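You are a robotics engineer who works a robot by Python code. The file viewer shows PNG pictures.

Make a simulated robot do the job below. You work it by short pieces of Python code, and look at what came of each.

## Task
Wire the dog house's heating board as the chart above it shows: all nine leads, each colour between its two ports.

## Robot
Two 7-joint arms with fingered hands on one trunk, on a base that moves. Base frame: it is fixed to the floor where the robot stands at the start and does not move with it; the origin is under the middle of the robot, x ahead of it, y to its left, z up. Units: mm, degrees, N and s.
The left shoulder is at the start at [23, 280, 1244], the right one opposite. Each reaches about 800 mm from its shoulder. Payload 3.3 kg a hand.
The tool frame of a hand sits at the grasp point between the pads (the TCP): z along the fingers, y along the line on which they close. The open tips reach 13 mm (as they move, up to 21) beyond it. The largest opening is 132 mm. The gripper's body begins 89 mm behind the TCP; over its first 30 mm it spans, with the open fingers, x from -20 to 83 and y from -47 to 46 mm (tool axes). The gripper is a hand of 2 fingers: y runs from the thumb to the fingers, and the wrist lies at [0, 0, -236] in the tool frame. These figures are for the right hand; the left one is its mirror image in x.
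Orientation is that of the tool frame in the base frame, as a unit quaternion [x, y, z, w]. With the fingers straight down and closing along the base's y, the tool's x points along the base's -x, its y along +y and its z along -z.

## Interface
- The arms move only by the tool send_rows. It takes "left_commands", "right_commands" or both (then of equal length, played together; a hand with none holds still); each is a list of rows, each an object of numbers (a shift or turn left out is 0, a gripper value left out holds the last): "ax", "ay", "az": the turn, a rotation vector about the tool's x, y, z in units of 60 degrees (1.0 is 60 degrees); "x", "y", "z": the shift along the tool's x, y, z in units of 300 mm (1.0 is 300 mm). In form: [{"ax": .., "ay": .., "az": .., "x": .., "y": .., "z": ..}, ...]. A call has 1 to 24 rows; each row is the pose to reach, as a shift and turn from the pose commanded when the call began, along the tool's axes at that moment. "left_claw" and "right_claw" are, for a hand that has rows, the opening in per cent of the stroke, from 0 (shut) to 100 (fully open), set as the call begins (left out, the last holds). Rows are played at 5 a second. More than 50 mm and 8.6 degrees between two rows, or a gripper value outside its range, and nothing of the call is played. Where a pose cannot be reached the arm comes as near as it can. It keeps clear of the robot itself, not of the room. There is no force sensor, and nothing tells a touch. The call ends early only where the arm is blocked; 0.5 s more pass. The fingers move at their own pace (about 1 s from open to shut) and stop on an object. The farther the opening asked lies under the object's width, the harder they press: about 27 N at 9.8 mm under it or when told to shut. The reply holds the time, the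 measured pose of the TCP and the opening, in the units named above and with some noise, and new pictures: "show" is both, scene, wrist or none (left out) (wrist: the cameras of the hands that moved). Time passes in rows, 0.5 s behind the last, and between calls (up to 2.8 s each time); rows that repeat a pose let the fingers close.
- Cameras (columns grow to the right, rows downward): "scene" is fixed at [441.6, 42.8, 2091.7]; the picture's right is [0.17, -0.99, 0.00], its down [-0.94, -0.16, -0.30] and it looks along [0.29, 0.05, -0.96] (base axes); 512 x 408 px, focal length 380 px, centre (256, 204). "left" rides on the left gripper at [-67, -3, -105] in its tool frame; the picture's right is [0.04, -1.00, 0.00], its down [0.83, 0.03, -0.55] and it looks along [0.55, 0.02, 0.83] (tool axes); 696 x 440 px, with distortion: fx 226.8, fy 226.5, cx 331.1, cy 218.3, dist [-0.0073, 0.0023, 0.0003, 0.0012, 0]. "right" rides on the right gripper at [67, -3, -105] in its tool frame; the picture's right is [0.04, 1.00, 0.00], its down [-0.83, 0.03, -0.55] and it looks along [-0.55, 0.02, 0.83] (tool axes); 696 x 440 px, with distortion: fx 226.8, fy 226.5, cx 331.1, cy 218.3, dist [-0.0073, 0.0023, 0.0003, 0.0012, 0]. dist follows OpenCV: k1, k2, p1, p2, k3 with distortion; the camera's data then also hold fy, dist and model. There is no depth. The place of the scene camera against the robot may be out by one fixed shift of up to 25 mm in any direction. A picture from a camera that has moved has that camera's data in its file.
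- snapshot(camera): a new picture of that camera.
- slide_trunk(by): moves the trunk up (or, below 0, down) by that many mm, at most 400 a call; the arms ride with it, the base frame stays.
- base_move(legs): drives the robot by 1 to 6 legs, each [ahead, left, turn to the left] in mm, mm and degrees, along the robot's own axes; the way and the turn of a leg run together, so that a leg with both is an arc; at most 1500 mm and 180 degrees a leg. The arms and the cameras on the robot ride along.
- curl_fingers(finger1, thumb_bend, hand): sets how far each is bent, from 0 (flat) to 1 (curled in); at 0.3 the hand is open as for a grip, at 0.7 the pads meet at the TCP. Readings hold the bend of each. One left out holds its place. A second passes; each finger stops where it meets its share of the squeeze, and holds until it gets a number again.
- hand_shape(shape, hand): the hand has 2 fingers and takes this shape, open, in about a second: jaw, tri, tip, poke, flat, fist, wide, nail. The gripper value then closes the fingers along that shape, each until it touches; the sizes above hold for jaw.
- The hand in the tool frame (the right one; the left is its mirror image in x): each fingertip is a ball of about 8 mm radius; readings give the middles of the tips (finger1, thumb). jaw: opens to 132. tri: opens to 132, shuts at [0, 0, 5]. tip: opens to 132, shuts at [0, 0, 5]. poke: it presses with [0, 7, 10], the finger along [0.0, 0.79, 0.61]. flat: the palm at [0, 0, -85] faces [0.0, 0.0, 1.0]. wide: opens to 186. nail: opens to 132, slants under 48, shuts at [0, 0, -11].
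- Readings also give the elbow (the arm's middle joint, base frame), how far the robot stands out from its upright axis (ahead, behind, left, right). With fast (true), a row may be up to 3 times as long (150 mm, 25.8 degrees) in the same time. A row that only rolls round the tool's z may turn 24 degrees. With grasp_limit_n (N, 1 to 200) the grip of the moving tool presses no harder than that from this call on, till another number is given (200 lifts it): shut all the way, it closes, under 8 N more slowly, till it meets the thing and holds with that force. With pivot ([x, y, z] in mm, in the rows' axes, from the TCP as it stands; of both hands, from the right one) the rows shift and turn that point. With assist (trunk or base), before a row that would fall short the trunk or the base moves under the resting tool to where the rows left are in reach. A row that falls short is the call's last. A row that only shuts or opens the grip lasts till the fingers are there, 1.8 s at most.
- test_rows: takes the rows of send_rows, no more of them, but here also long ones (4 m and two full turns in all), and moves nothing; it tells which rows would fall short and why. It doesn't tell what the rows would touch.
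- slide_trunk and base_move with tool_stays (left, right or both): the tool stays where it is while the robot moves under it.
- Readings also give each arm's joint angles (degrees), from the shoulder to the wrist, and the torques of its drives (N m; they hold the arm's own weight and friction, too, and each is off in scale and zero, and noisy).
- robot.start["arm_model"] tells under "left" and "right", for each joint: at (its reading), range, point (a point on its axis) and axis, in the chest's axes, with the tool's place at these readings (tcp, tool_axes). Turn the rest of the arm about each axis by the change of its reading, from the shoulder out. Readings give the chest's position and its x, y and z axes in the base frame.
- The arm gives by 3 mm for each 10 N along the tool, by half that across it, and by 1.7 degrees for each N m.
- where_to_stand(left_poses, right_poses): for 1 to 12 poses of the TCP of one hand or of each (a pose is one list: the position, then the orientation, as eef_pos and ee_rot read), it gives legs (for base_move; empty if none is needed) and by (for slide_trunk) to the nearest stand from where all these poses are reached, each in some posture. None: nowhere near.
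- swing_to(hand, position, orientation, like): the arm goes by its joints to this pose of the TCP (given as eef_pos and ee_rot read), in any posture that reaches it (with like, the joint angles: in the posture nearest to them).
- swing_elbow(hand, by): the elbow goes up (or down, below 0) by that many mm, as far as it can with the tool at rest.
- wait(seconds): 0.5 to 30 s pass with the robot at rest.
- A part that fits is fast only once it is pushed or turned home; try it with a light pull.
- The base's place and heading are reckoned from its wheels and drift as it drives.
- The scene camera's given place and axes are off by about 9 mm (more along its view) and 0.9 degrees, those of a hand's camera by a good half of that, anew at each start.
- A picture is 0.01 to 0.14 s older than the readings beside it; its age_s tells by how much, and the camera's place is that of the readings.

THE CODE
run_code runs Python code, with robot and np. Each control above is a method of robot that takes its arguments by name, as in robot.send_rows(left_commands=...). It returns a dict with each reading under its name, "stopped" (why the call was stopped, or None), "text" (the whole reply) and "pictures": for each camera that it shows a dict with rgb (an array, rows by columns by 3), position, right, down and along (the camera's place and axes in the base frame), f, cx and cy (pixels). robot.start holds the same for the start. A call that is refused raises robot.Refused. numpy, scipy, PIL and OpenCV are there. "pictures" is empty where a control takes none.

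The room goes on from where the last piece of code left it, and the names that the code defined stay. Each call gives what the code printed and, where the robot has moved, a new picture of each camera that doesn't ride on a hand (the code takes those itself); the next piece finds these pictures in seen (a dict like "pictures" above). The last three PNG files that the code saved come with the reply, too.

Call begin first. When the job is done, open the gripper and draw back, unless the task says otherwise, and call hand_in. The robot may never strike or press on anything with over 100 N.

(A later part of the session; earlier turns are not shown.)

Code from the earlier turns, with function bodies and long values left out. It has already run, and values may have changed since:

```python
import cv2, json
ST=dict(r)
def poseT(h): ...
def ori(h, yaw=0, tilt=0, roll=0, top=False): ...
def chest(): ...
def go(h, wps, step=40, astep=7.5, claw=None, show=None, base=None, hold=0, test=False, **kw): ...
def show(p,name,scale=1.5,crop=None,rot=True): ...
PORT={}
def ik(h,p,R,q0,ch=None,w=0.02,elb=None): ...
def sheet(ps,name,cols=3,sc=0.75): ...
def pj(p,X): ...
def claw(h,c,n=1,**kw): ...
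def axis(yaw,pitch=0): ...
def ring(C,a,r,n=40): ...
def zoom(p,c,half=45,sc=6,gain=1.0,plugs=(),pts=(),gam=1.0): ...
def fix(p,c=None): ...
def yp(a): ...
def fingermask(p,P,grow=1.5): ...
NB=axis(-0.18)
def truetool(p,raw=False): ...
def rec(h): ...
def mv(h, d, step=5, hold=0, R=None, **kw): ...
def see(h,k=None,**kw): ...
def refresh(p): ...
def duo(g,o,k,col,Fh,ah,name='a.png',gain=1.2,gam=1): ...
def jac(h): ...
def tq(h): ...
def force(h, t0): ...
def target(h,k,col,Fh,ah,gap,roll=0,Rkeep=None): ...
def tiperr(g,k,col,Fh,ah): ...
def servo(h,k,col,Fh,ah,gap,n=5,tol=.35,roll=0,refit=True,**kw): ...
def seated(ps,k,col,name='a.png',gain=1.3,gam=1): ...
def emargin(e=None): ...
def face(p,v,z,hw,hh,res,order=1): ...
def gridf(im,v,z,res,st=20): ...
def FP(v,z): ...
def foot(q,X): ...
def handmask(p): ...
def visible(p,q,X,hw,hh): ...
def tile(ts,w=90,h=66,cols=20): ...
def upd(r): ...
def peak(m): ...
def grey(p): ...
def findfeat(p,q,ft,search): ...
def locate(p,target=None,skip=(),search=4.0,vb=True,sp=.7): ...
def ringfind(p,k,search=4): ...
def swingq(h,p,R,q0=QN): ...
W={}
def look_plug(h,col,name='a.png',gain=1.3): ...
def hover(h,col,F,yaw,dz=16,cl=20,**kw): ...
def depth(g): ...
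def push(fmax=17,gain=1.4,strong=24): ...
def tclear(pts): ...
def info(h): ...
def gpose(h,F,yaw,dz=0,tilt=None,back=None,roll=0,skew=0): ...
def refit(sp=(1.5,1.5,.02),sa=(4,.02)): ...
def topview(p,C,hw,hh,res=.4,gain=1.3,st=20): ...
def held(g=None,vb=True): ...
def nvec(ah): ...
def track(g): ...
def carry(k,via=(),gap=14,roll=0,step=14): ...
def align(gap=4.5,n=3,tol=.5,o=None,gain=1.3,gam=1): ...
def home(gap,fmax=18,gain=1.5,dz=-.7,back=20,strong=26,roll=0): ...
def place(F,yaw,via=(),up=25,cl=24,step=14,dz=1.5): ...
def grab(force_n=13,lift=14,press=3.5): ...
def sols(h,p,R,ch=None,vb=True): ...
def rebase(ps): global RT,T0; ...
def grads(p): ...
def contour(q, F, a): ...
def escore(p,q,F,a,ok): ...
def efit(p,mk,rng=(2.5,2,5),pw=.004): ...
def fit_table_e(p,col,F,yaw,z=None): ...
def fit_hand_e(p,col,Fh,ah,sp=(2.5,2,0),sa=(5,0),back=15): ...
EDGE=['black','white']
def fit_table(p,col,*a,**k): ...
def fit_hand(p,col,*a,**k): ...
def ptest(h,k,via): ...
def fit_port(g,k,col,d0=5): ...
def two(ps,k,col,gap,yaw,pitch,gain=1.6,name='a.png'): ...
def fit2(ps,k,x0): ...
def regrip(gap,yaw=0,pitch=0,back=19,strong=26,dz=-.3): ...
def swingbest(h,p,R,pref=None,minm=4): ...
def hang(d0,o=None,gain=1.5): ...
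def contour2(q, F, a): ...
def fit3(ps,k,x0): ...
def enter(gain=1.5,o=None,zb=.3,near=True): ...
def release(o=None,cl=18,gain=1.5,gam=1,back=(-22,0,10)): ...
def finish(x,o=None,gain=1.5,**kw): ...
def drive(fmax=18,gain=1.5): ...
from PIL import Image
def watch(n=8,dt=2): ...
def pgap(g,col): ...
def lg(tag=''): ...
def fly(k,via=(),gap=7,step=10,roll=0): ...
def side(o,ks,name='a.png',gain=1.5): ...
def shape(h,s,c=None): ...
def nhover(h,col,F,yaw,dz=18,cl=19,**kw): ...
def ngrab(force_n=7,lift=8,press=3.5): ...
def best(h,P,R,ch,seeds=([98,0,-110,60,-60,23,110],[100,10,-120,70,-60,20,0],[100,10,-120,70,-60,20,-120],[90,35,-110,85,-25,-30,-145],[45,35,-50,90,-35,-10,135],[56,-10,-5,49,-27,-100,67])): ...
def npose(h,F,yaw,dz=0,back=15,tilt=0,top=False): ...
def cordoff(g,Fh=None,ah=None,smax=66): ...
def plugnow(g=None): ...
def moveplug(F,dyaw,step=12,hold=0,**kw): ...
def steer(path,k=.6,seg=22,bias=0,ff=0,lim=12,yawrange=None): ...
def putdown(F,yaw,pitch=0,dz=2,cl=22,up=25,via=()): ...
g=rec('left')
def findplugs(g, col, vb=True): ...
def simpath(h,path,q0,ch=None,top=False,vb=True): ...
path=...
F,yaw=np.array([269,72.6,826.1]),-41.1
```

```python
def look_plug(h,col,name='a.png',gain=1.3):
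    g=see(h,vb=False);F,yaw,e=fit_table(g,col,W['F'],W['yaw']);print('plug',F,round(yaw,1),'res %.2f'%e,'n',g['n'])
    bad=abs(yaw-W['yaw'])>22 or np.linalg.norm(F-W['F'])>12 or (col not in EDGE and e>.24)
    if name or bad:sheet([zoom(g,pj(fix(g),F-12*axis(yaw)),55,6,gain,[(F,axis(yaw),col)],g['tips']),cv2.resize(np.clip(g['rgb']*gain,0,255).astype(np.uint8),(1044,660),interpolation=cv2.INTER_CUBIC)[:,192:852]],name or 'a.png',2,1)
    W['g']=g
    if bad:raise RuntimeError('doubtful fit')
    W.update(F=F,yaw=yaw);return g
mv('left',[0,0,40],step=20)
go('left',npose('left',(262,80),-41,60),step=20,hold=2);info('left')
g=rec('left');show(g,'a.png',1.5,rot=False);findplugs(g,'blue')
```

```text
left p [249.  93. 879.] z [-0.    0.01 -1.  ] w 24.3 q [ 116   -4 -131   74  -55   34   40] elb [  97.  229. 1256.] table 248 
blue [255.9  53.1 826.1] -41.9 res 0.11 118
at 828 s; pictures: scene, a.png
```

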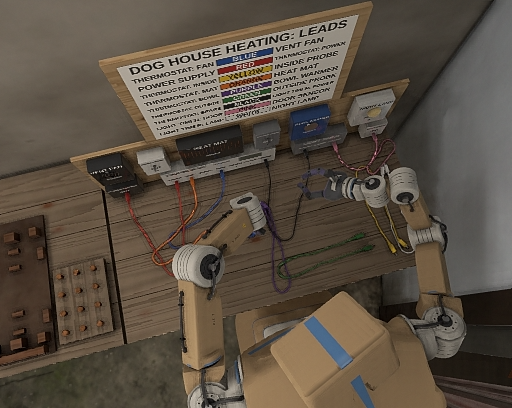

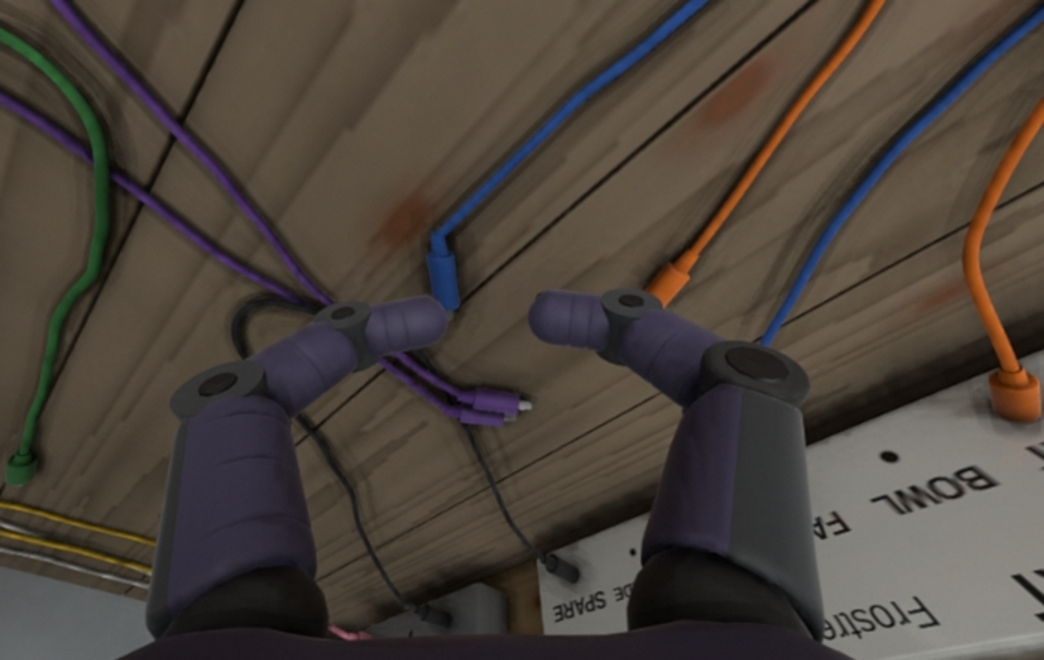

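```python
F,yaw=np.array([255.9,53.1,826.1]),-41.9
nhover('left','blue',F,yaw)
ngrab(7,12);print(cordoff(W['g']));assert ST['left_width']>4
steer([(245,55,35),(195,80,60),(125,135,100),(80,230,120)],ff=-5,lim=15)
show(W['g'],'b.png',1.5,rot=False)
```

```text
left p [246.  62. 839.] z [ 0. -0. -1.] w 24.3 q [ 109   -9 -129   68  -56   30   39] elb [ 100.  207. 1223.] table 209 
plug [255.73  53.86 826.1 ] -41.0 res 0.14 n 0
touch 5 [ 0.36 -0.1  -7.44] ball height 8.7 n 0
held [ 14.47  -1.3  -10.02] [ 1.   -0.01  0.01] w 10.4 ball 7.55 res 0.13 [-0.34  0.34 -3.89]
  held t=836 w=9.3 [-0.34 -0.01  0.11] [[-0.7, 10.9, -11.6], [0.0, -13.3, -12.2]]
51.37107697892792
[251.  55. 850.] yaw -56 cord 31 w 9.3 [ 0.1  0.1 -0.1]
[244.  55. 861.] yaw -71 cord 17 w 9.3 [0.2 0.1 0.4]
[229.  65. 869.] yaw -86 cord 7 w 9.3 [-0.1 -0.  -0.3]
[211.  68. 879.] yaw -95 cord 5 w 9.2 [0.  0.  0.1]
[194.  82. 887.] yaw -104 cord 9 w 9.2 [ 0. -0. -0.]
[180.  90. 892.] yaw -114 cord 8 w 9.2 [-0.  0. -0.]
[168. 103. 901.] yaw -124 cord 4 w 9.2 [-0.1  0.   0.2]
[151. 114. 911.] yaw -130 cord 1 w 9.2 [ 0.1 -0.  -0.1]
[141. 124. 919.] yaw -136 cord 2 w 9.2 [ 0.  -0.  -0.2]
[125. 136. 926.] yaw -142 cord 3 w 8.5 [-0.3 -0.3 -0.1]
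[116. 154. 929.] yaw -149 cord 7 w 8.5 [0.  0.  0.2]
[107. 172. 935.] yaw -159 cord 7 w 8.5 [ 0.  0. -0.]
[ 96. 193. 937.] yaw -168 cord 10 w 8.5 [-0.  -0.1 -0.1]
[ 91. 212. 941.] yaw -179 cord 8 w 8.5 [0.  0.  0.1]
[ 81. 229. 947.] yaw 171 cord 3 w 8.5 [0.1 0.  0. ]
left p [ 95. 228. 938.] z [-0.01 -0.   -1.  ] w 8.5 q [ 138   31 -125  133  -58   23  -92] elb [  20.  403. 1330.] table 307
at 850 s; pictures: scene, a.png, b.png
```

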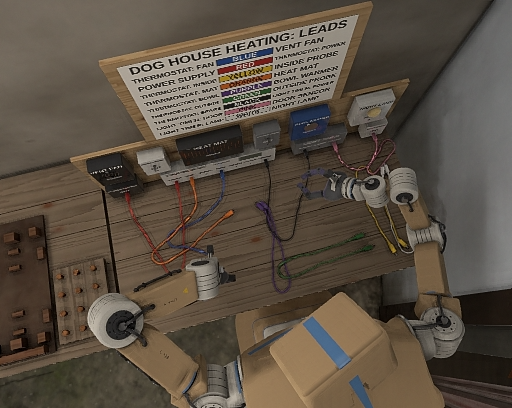

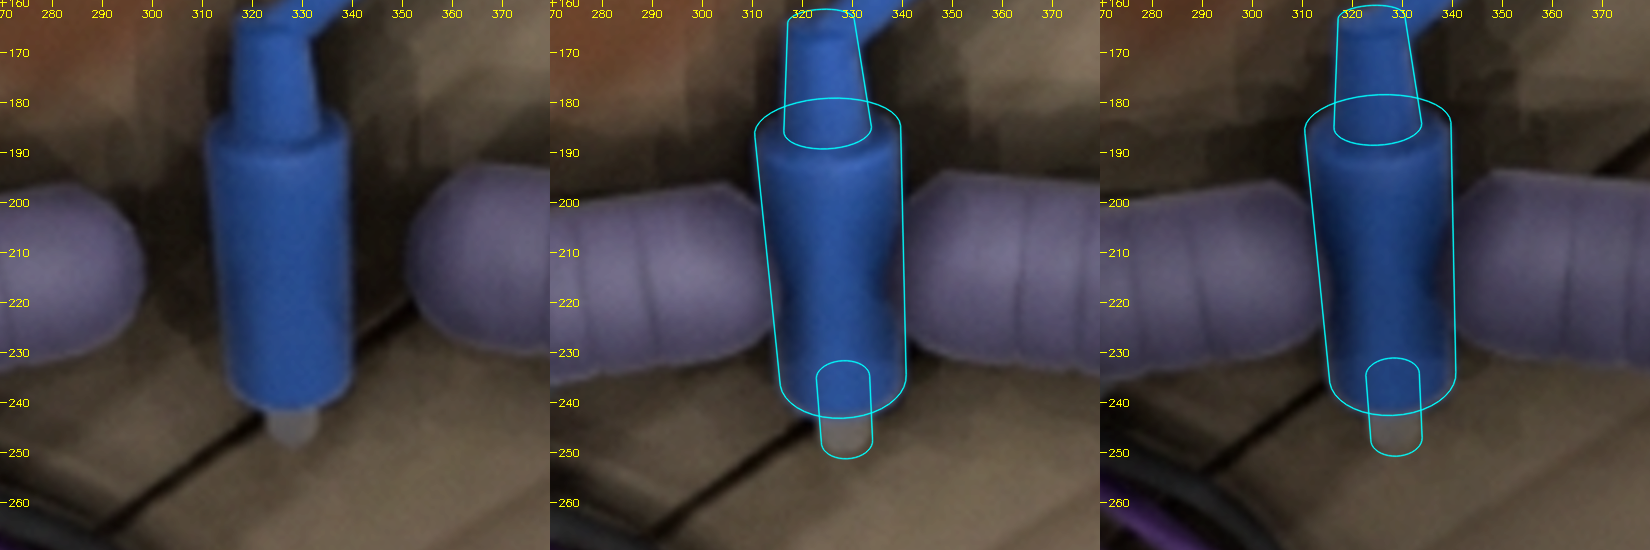

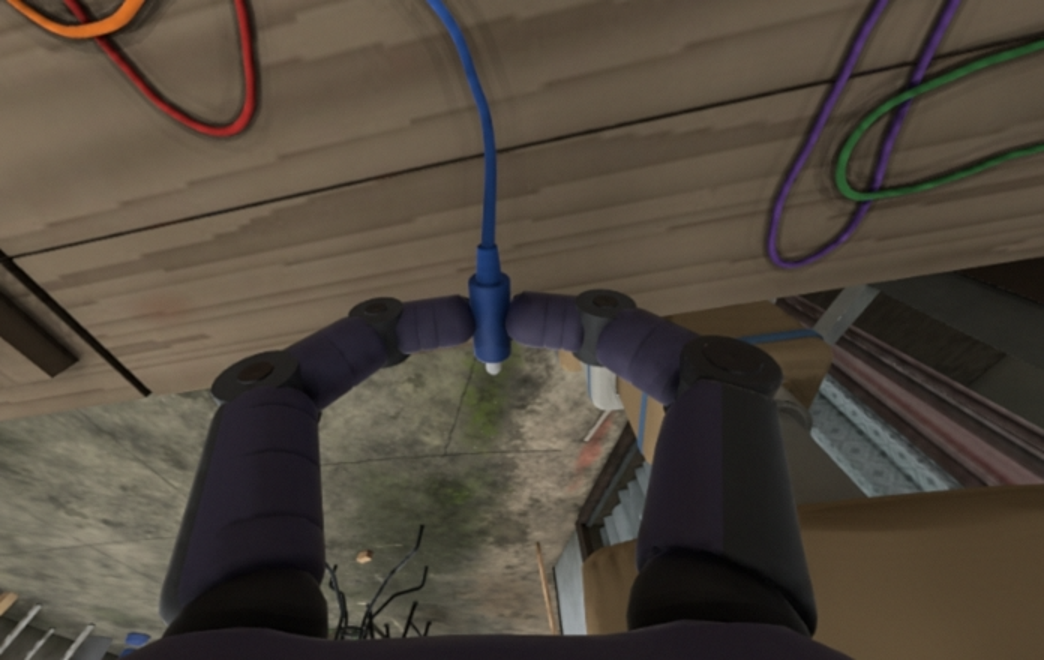

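```python
steer([(65,330,90),(65,410,45),(65,430,10)],ff=-2,lim=12,yawrange=(148,180))
Fp,yp_=plugnow();putdown(Fp[:2],yp_,dz=1.5,up=60)
g=rec('left');findplugs(g,'blue');show(g,'b.png',1.5,rot=False)
```

```text
[ 77. 250. 940.] yaw 168 cord 13 w 8.5 [ 0.  -0.  -0.1]
[ 75. 269. 934.] yaw 158 cord 13 w 8.5 [0. 0. 0.]
[ 71. 289. 930.] yaw 148 cord 10 w 8.5 [ 0. -0. -0.]
[ 69. 311. 921.] yaw 148 cord 17 w 8.5 [0. 0. 0.]
[ 64. 331. 915.] yaw 148 cord 20 w 8.5 [ 0.  -0.  -0.1]
[ 65. 346. 908.] yaw 148 cord 24 w 8.5 [0. 0. 0.]
[ 65. 361. 898.] yaw 148 cord 28 w 8.5 [0.  0.  0.1]
[ 66. 378. 890.] yaw 148 cord 32 w 8.5 [0. 0. 0.]
[ 64. 393. 878.] yaw 148 cord 33 w 8.5 [ 0. -0. -0.]
[ 66. 412. 872.] yaw 148 cord 35 w 8.5 [ 0. -0. -0.]
[ 65. 420. 855.] yaw 148 cord 35 w 8.5 [-0.1  0.   0.1]
[ 65. 430. 836.] yaw 148 cord 37 w 8.5 [-0.2  0.   0.1]
left p [ 77. 425. 827.] z [-0.01  0.01 -1.  ] w 8.5 q [ 127   72 -137  125  -74    1 -161] elb [ -65.  545. 1192.] table 197 
left p [ 79. 426. 818.] z [-0.01  0.01 -1.  ] w 8.5 q [ 118   73 -131  124  -73   -3 -163] elb [ -65.  552. 1189.] table 189 
  held t=862 w=8.5 [-0.08 -0.02 -0.01] [[-0.7, 10.9, -11.6], [0.0, -13.3, -12.2]]
blue [ 65.  430.7 826.1] 146.3 res 0.15 112
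at 864 s; pictures: scene, b.png
```

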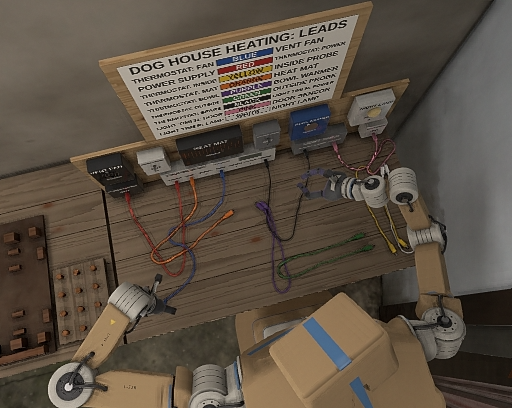

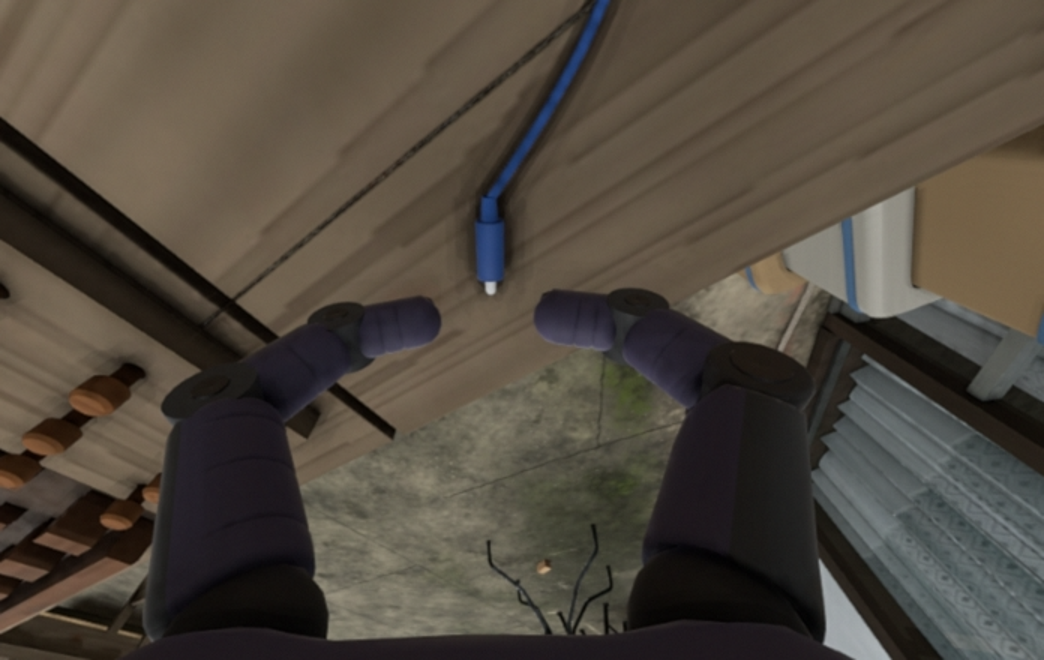

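```python
F,yaw=np.array([65,430.7,826.1]),146.3
go('left',[(np.array([100,380,940]),poseT('left')[1])]+[(np.array([120,300,950]),ori('left',y,0,0,top=False)) for y in (200,260,326.3)],step=30,astep=8);info('left')
r=upd(robot.base_move(legs=[[-2,150,0]]));print(chest()[0]);info('left');info('right')
path=[(65,430,0,146),(110,470,40,110),(200,500,50,80),(290,495,40,45),(350,465,20,10)]
simpath('left',path,ST['left_joint angles'],top=True)
nhover('left','blue',F,yaw,top=True)
```

```text
left p [118. 298. 951.] z [ 0.  0. -1.] w 28.6 q [ 134   46 -120  127  -74   23   44] elb [   2.  467. 1292.] table 321 
[-197.46  150.65 1157.2 ]
left p [122. 445. 950.] z [-0.  0. -1.] w 28.6 q [ 134   46 -120  127  -74   23   44] elb [   8.  615. 1292.] table 320 
right p [ 316.   38. 1011.] z [ 0.53  0.63 -0.57] w 12.1 q [ 62  25 -26 100 -83 -25 172] elb [  49. -249. 1043.] table 167 wall 284
(65, 430, 0, 146) [ 109.   43. -123.  134.  -66.   -6.   54.] err 0.1 margin 10 elb [  57.  601. 1209.] 
(110, 470, 40, 110) [ 118.   49. -124.  126.  -69.    5.    6.] err 0.1 margin 15 elb [  30.  625. 1234.] 
(200, 500, 50, 80) [ 117.   43. -127.  102.  -68.   14.  -43.] err 0.1 margin 16 elb [  45.  605. 1239.] 
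(290, 495, 40, 45) [ 111.   29. -131.   72.  -64.   25.  -91.] err 0.1 margin 16 elb [  87.  544. 1225.] 
(350, 465, 20, 10) [ 102.   12. -143.   43.  -57.   43. -129.] err 0.3 margin 4 elb [ 116.  464. 1186.] 
left p [ 78. 426. 835.] z [ 0.01  0.   -1.  ] w 23.9 q [ 115   44 -125  136  -65   -3   56] elb [  49.  603. 1227.] table 206 
plug [ 66.99 428.97 826.1 ] 145.7 res 0.23 n 0
at 875 s; pictures: scene, a.png
```

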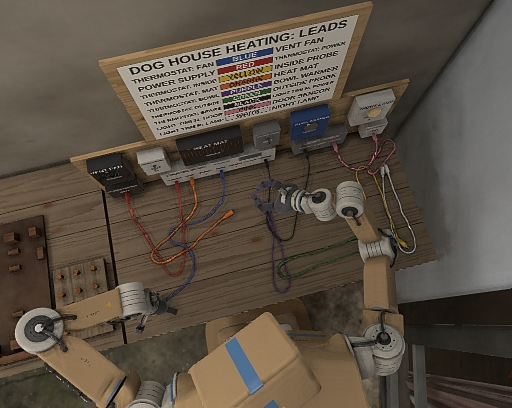

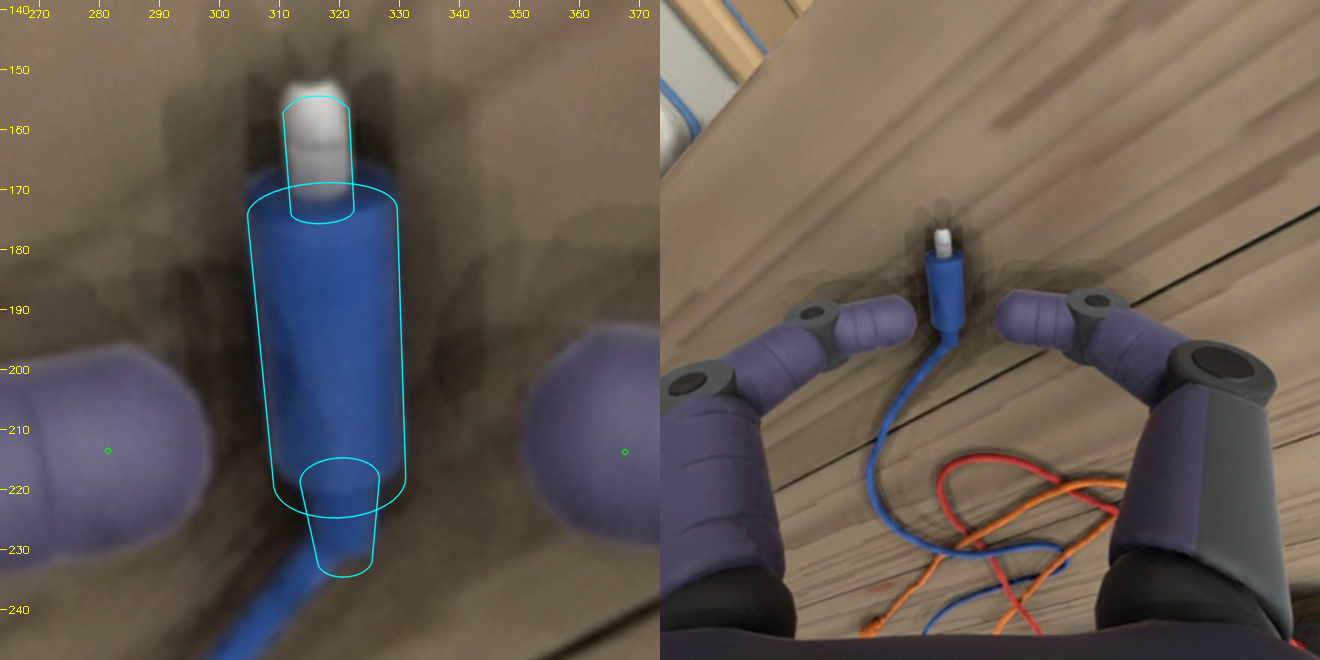

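```python
W['F']=W['F']+2*axis(W['yaw'])
ngrab(7,12);print(cordoff(W['g']));assert ST['left_width']>4
steer([(90,450,55),(190,490,100),(270,505,80),(320,505,35)],ff=-4,lim=15)
show(W['g'],'b.png',1.5,rot=False)
```

```text
touch 7 [-0.09 -2.21 -7.01] ball height 8.4 n 0
held [-14.39  -1.22  -9.96] [-1.    0.    0.01] w 10.7 ball 7.66 res 0.23 [-0.57  0.27 -4.31]
  held t=882 w=9.5 [ 0.4  -0.04 -0.08] [[-0.2, 10.8, -12.7], [-0.5, -13.6, -11.9]]
38.177190485867065
[ 72. 436. 850.] yaw 131 cord 24 w 9.5 [0.4 0.  0.3]
[ 82. 443. 866.] yaw 116 cord 7 w 9.5 [ 0.   0.  -0.1]
[ 90. 450. 880.] yaw 108 cord -3 w 9.5 [-0.1  0.  -0. ]
[106. 456. 890.] yaw 106 cord 2 w 9.5 [0.1 0.  0. ]
[123. 464. 897.] yaw 100 cord 3 w 9.5 [-0.1  0.  -0.1]
[140. 469. 904.] yaw 95 cord 2 w 9.5 [-0.1  0.1  0.2]
[159. 474. 911.] yaw 89 cord 2 w 9.5 [-0.2 -0.  -0.2]
[173. 485. 920.] yaw 84 cord 1 w 9.5 [ 0.  -0.   0.3]
[188. 489. 927.] yaw 79 cord 2 w 9.5 [-0.1  0.1 -0.3]
[209. 494. 921.] yaw 74 cord 13 w 9.5 [-0.2  0.   0. ]
[232. 498. 916.] yaw 62 cord 8 w 9.5 [-0.2 -0.   0.1]
[250. 501. 910.] yaw 53 cord 5 w 9.5 [-0.4  0.  -0.1]
[269. 505. 906.] yaw 46 cord 5 w 9.5 [-0.3 -0.1  0.2]
[284. 504. 895.] yaw 39 cord 1 w 9.5 [-0.3  0.  -0.4]
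[294. 505. 882.] yaw 35 cord 1 w 9.5 [0.2 0.  0.2]
[307. 506. 873.] yaw 30 cord 0 w 9.5 [-0.4  0.  -0.2]
[320. 504. 861.] yaw 26 cord 0 w 9.5 [-0. -0.  0.]
left p [309. 499. 851.] z [-0.  0. -1.] w 9.5 q [ 105   25 -129   56  -67   28 -119] elb [ 100.  523. 1207.] table 223
at 897 s; pictures: scene, a.png, b.png
```

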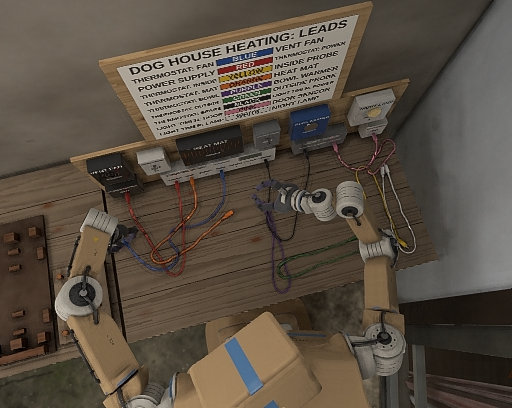

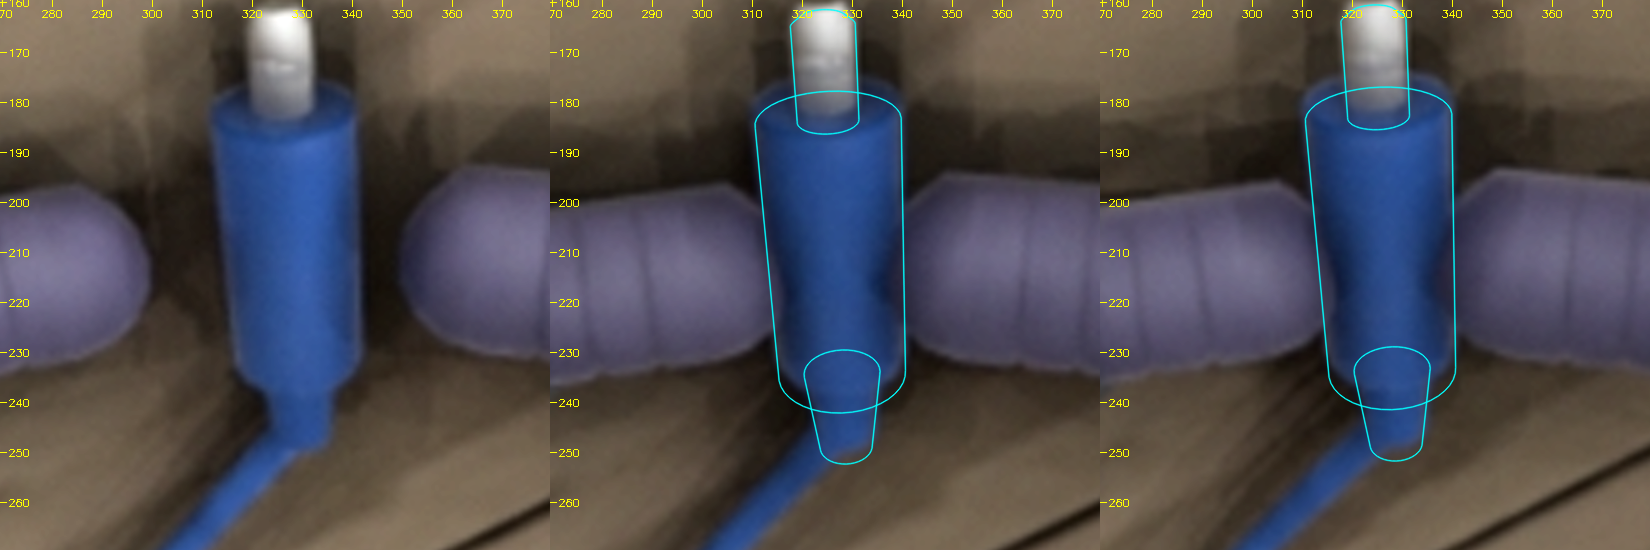

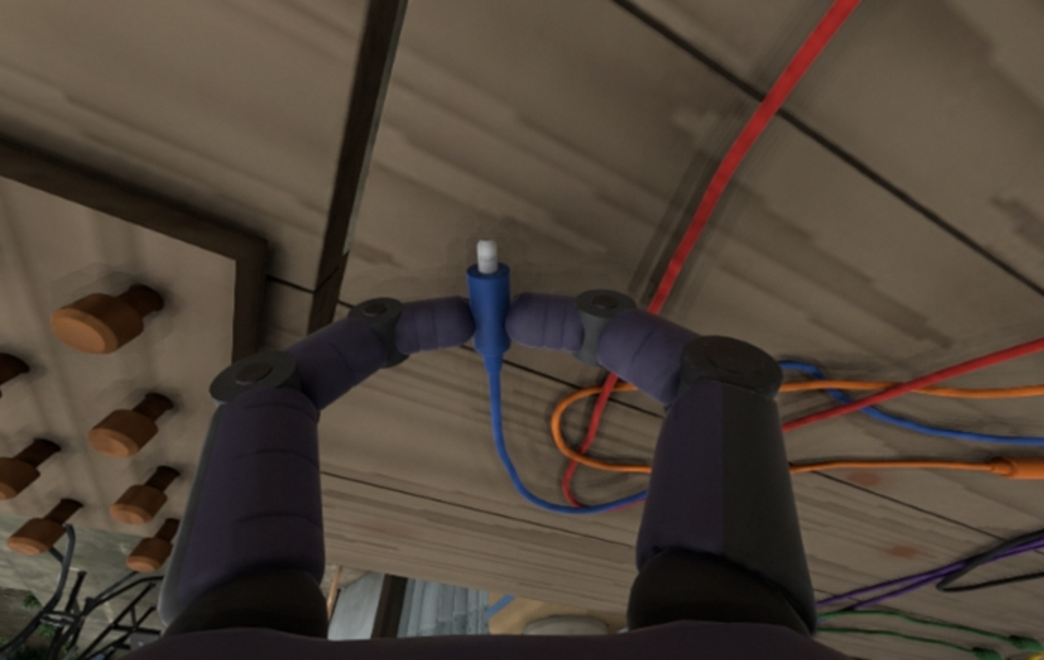

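```python
steer([(345,503,12)],ff=-6,lim=15)
Fp,yp_=plugnow();putdown(Fp[:2],yp_,dz=1.5,up=30)
look_plug('left','blue',None);F,yaw=W['F'].copy(),W['yaw']
mv('left',[-30,-10,60],step=25)
shape('left','jaw',19)
print('pick');sols('left',*gpose('left',F,yaw,0))
P,R=target('left','fan','red',np.array([-5,0,21]),np.array([-.44,0,.9]),0);print('fan');sols('left',P+NB*12,R)
```

```text
[332. 504. 849.] yaw 21 cord -1 w 9.5 [-0.2 -0.   0.4]
[347. 503. 838.] yaw 16 cord -2 w 9.5 [-0.1  0.1 -0. ]
left p [335. 501. 828.] z [-0.  0. -1.] w 9.5 q [  97   15 -137   35  -64   39 -136] elb [ 115.  478. 1171.] table 199 
left p [335. 502. 819.] z [ 0.    0.01 -1.  ] w 9.1 q [  96   15 -138   34  -62   39 -135] elb [ 118.  475. 1167.] table 190 
  held t=901 w=9.1 [-0.12  0.21  0.56] [[0.2, 11.9, -11.4], [-0.1, -13.0, -13.1]]
plug [343.81 512.97 826.1 ] 16.2 res 0.24 n 0
pick
   [  92.   42. -147.  108.   13.  -73. -143.] elb [  59.  604. 1145.] margin 0 table 67 
   [  5.  22. -21. 107.  35. -48. 102.] elb [-129.  524.  896.] margin 37 table 35 
   [ 36.  50. -78. 106.  47. -61. 143.] elb [ -45.  630. 1001.] margin 29 table 47 
   [  2.   5.  -4. 108.  25. -44.  87.] elb [-142.  448.  878.] margin 28 table 30 
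fan
   [ 101.   46. -113.   91.  -22.  -37. -149.] elb [  53.  611. 1192.] margin 23 table 225 
   [ 39.  17.  -4.  91. -25. -60. 125.] elb [ 21. 506. 964.] margin 40 table 89 
   [  88.   49.  -93.   91.  -26.  -40. -160.] elb [  47.  620. 1153.] margin 12 table 225 
   [ 38.   7.   6.  92. -16. -63. 103.] elb [ 21. 457. 951.] margin 30 table 76 
   [ 46.  32. -22.  91. -32. -55. 151.] elb [  26.  564. 1003.] margin 21 table 128 
   [ -64.  144.   39.   92.  -14.  -34. -131.] elb [  65.  577. 1250.] margin 2 table 225
at 909 s; pictures: scene
```

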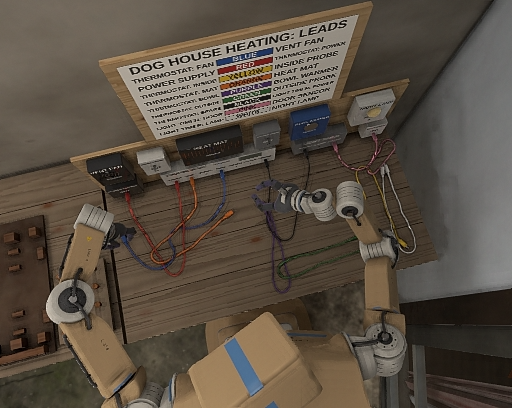

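```python
swingq('left',*gpose('left',F,yaw,110),[45,50,-70,112,20,-70,150]);info('left')
go('left',gpose('left',F,yaw,45,back=18),step=20)
hover('left','blue',F,yaw,cl=19,back=18)
via=[(np.array([350,495,905]),ori('left',16,64,top=True)),(np.array([400,470,975]),ori('left',10,64,top=True))]
ptest('left','fan',via)
```

```text
plan [ 30.  51. -51. 123.  36. -76. 131.] 0.0 [ -55.  637. 1002.] 21
left p [322. 507. 942.] z [ 0.86  0.25 -0.44] w 24.7 q [ 33  53 -54 123  35 -77 134] elb [ -53.  647. 1011.] table 139 
left p [322. 507. 942.] z [ 0.86  0.25 -0.44] w 24.7 q [ 33  53 -54 123  35 -77 134] elb [ -53.  647. 1011.] table 139 
left p [322. 508. 846.] z [ 0.86  0.25 -0.44] w 24.7 q [ 33  50 -72 110  48 -63 137] elb [-52. 632. 997.] table 59 
plug [346.18 514.31 826.1 ] 16.1 res 0.16 n 0
every row is in reach
at 916 s; pictures: scene, a.png
```

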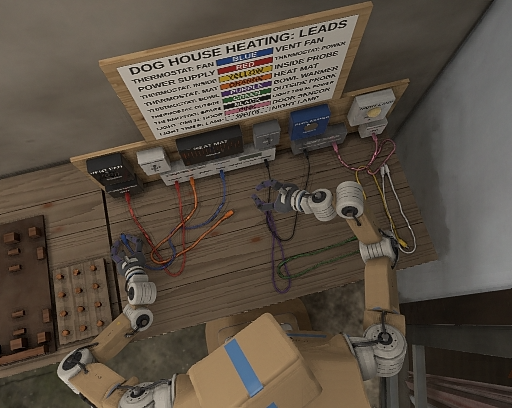

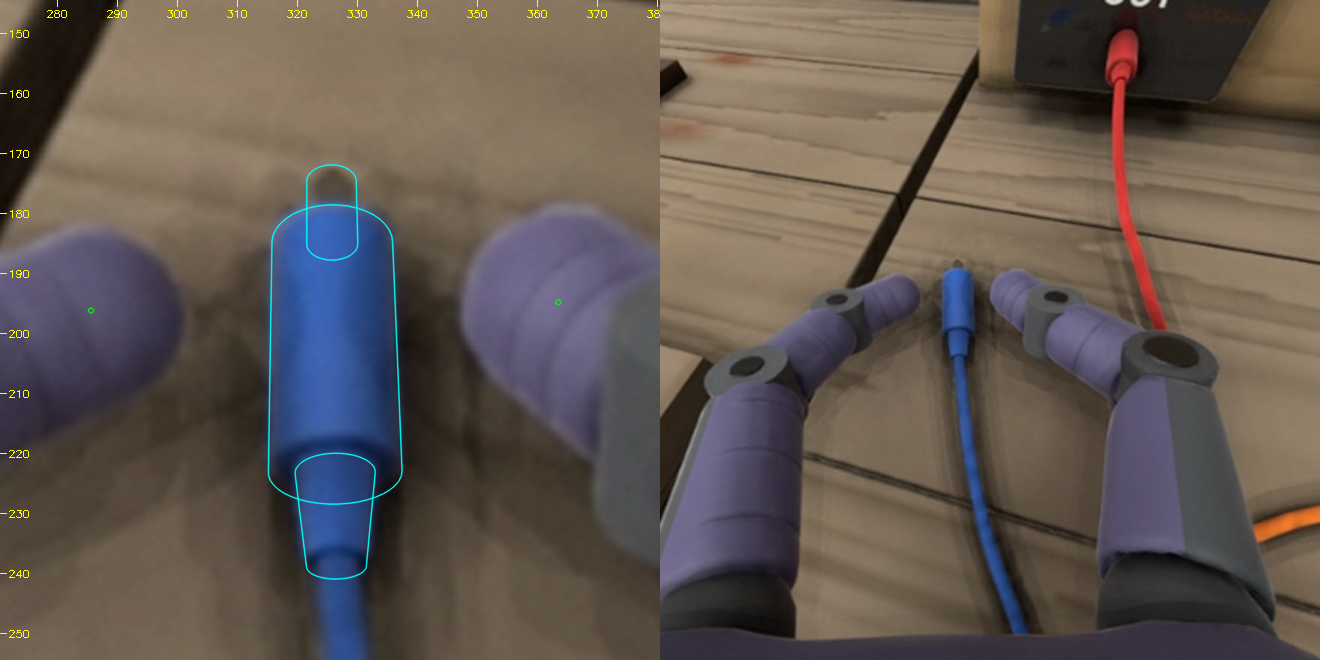

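```python
F,yaw=W['F'].copy(),W['yaw']
P,R=target('left','fan','red',np.array([-5,0,21]),np.array([-.44,0,.9]),8)
go('left',[gpose('left',F,yaw,45,back=18)]+via+[(P-NB*10,R),(P,R)],step=25,hold=2);info('left')
g=see('left','fan');g2=see('left',None,skip=['fan']);print(truetool(g)[0]-truetool(g2)[0])
show(g,'b.png',1.5,rot=False)
go('left',[(P-NB*10,R)]+via[::-1]+[gpose('left',F,yaw,45,back=18)],step=25)
hover('left','blue',F,yaw,cl=19,back=18)
```

```text
left p [441. 456. 990.] z [ 0.9  -0.   -0.44] w 24.7 q [ 37  21  -6  98 -31 -63 134] elb [ 10. 525. 962.] table 85 
left loc [-0.6   2.41 -0.41] [-0.04 -0.12 -0.22] n 16 rms 0.17 []
left loc [-0.6   2.41 -0.41] [-0.04 -0.12 -0.22] n 16 rms 0.17 []
[ 0. -0.  0.]
left p [322. 509. 845.] z [ 0.86  0.25 -0.44] w 24.7 q [ 32  50 -70 110  48 -62 136] elb [-53. 628. 996.] table 58 
plug [346.75 514.22 826.1 ] 16.2 res 0.17 n 0
at 922 s; pictures: scene, b.png, a.png
```

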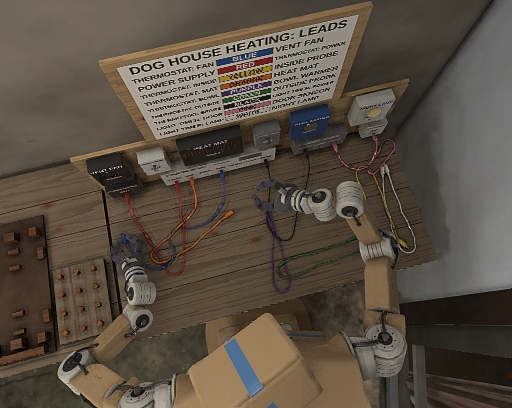

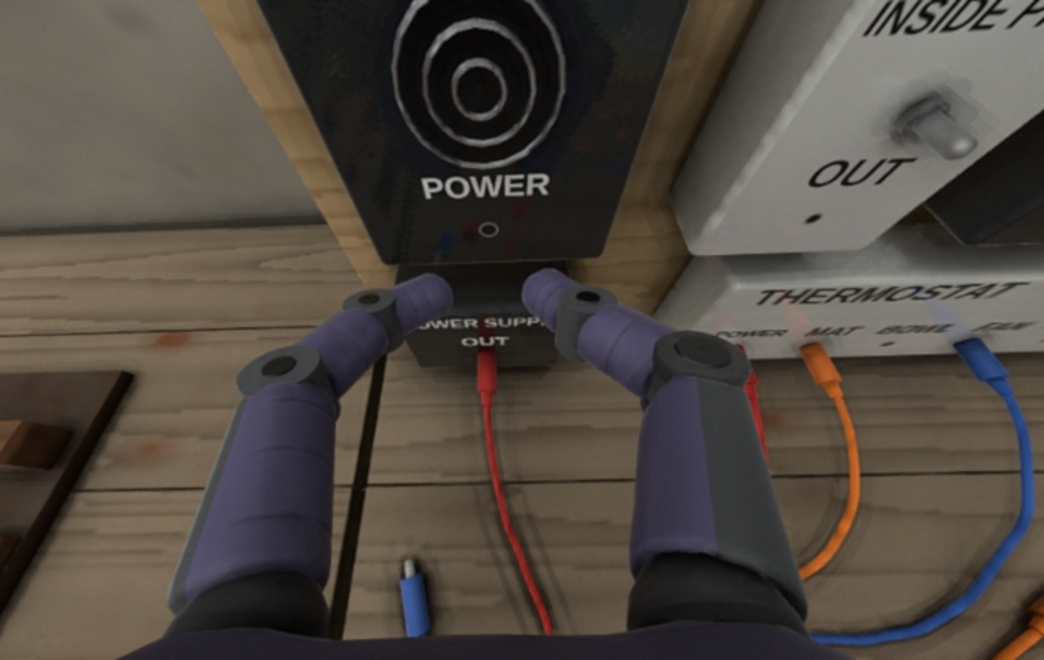

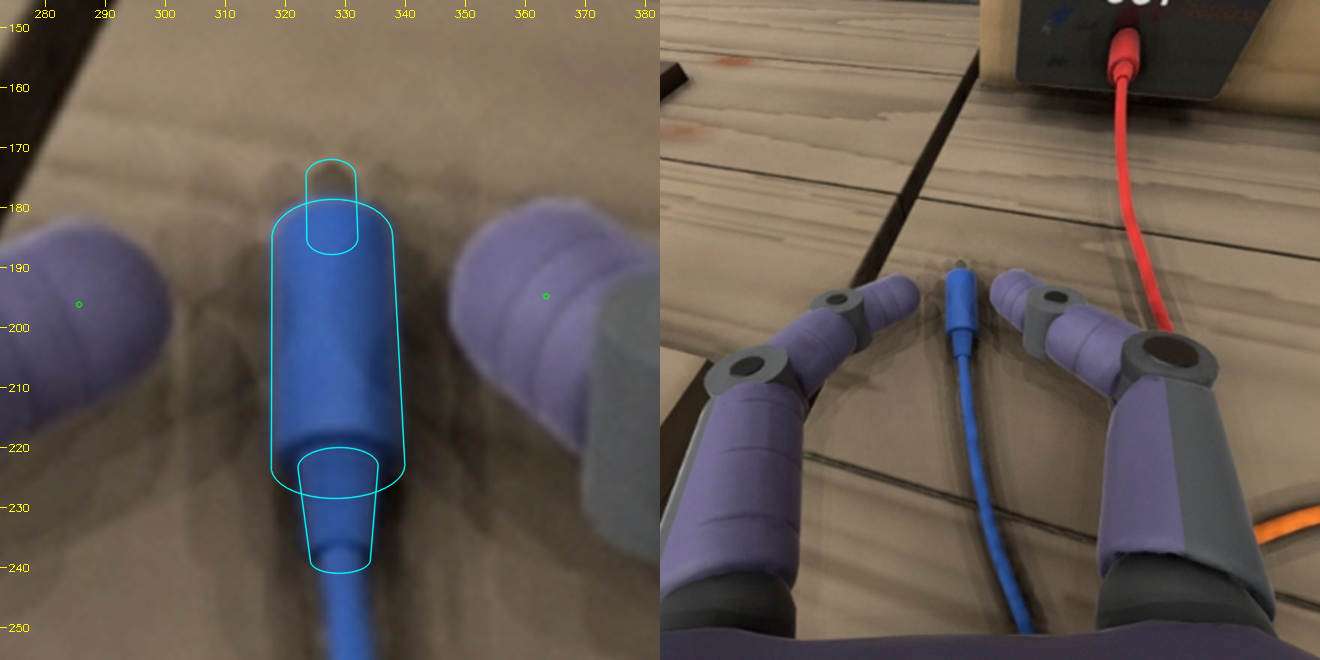

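```python
q=fix(g);c=pj(q,PORT['fan']);print(c)
im=zoom(g,c,12,25,3.0,[],[PORT['fan']]+list(ring(PORT['fan'],NB,3.3,12)))
Image.fromarray(np.asarray(im).astype(np.uint8)).save('a.png')
```

```text
[325.16 152.53]
at 922 s; pictures: a.png
```

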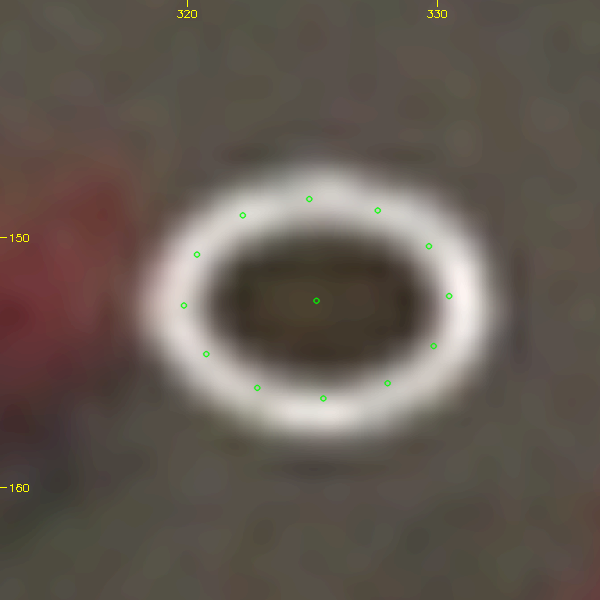

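```python
grab(force_n=10,lift=8,press=5);g0=pgap(W['g'],'blue')
for wp in via:
    r=go('left',wp,step=10,astep=4);g=see('left',vb=False);print(track(g),'gap %.1f/%.1f'%(pgap(g,'blue'),g0),'cord %.0f'%cordoff(g))
fly('fan');print(cordoff(W['g']))
align(gain=1.6,gap=6,n=1)
print(pgap(W['g'],'blue'),cordoff(W['g']))
x=enter(1.6,None);print(x)
```

```text
plug [345.97 513.54 826.1 ] 16.2 res 0.17 n 0
touch 4 [ 0.29 -0.36 -5.67] ball height 8.7 n 0 roll -0.1
held [-5.35 -0.5  22.22] [-0.43  0.    0.9 ] w 7.5 ball 9.62 res 0.15 [-2.74  1.65 -5.28]
  held t=928 w=7.5 [ 0.1   0.51 -0.25] [[0.5, 11.4, 5.8], [0.0, -13.6, 4.7]]
[ 0.25  0.12 -0.03] gap 20.1/20.1 cord 0
[ 0.29 -0.07  0.34] gap 19.9/20.1 cord -4
left p [441. 455. 989.] z [ 0.9  -0.01 -0.43] w 7.4 q [ 36  20  -4  98 -31 -62 133] elb [  6. 522. 957.] table 85 
 arrived [ 0.56  0.03 -0.07] gap px 19.9
-7.118214205040971
 servo [-6.4   0.08  0.17] [-0.32 -0.1 ] 14 0
tip-port [-6.4   0.08  0.17] yaw,pitch [-0.32 -0.1 ]
19.88736915588379 -7.118214205040971
 near [-2.76 -0.44 -0.47]
 f [ 2.08 -0.07 -0.26] hand [ 0.81 -0.34 -0.22] plug [ 0.65 -0.39  0.07] slip -0.2 yaw -0.2 lost -0.4
 f [ 5.19 -0.13 -0.74] hand [3.53 0.24 0.62] plug [2.01 0.08 0.91] slip -1.5 yaw -0.4 lost 1.2
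 f [ 7.05 -0.61 -0.52] hand [5.24 0.1  0.36] plug [3.18 0.13 0.65] slip -2.1 yaw -0.6 lost 2.3
 f [ 9.83 -0.65 -1.08] hand [ 6.57 -0.12  0.01] plug [4.33 0.14 0.31] slip -2.2 yaw -0.2 lost 3.3
hang gap,yaw,pitch [ 5.67  1.12  3.33 -0.07  0.02] -2.83
[ 5.67  1.12  3.33 -0.07  0.02]
at 940 s; pictures: scene, a.png, c.png, b.png
```

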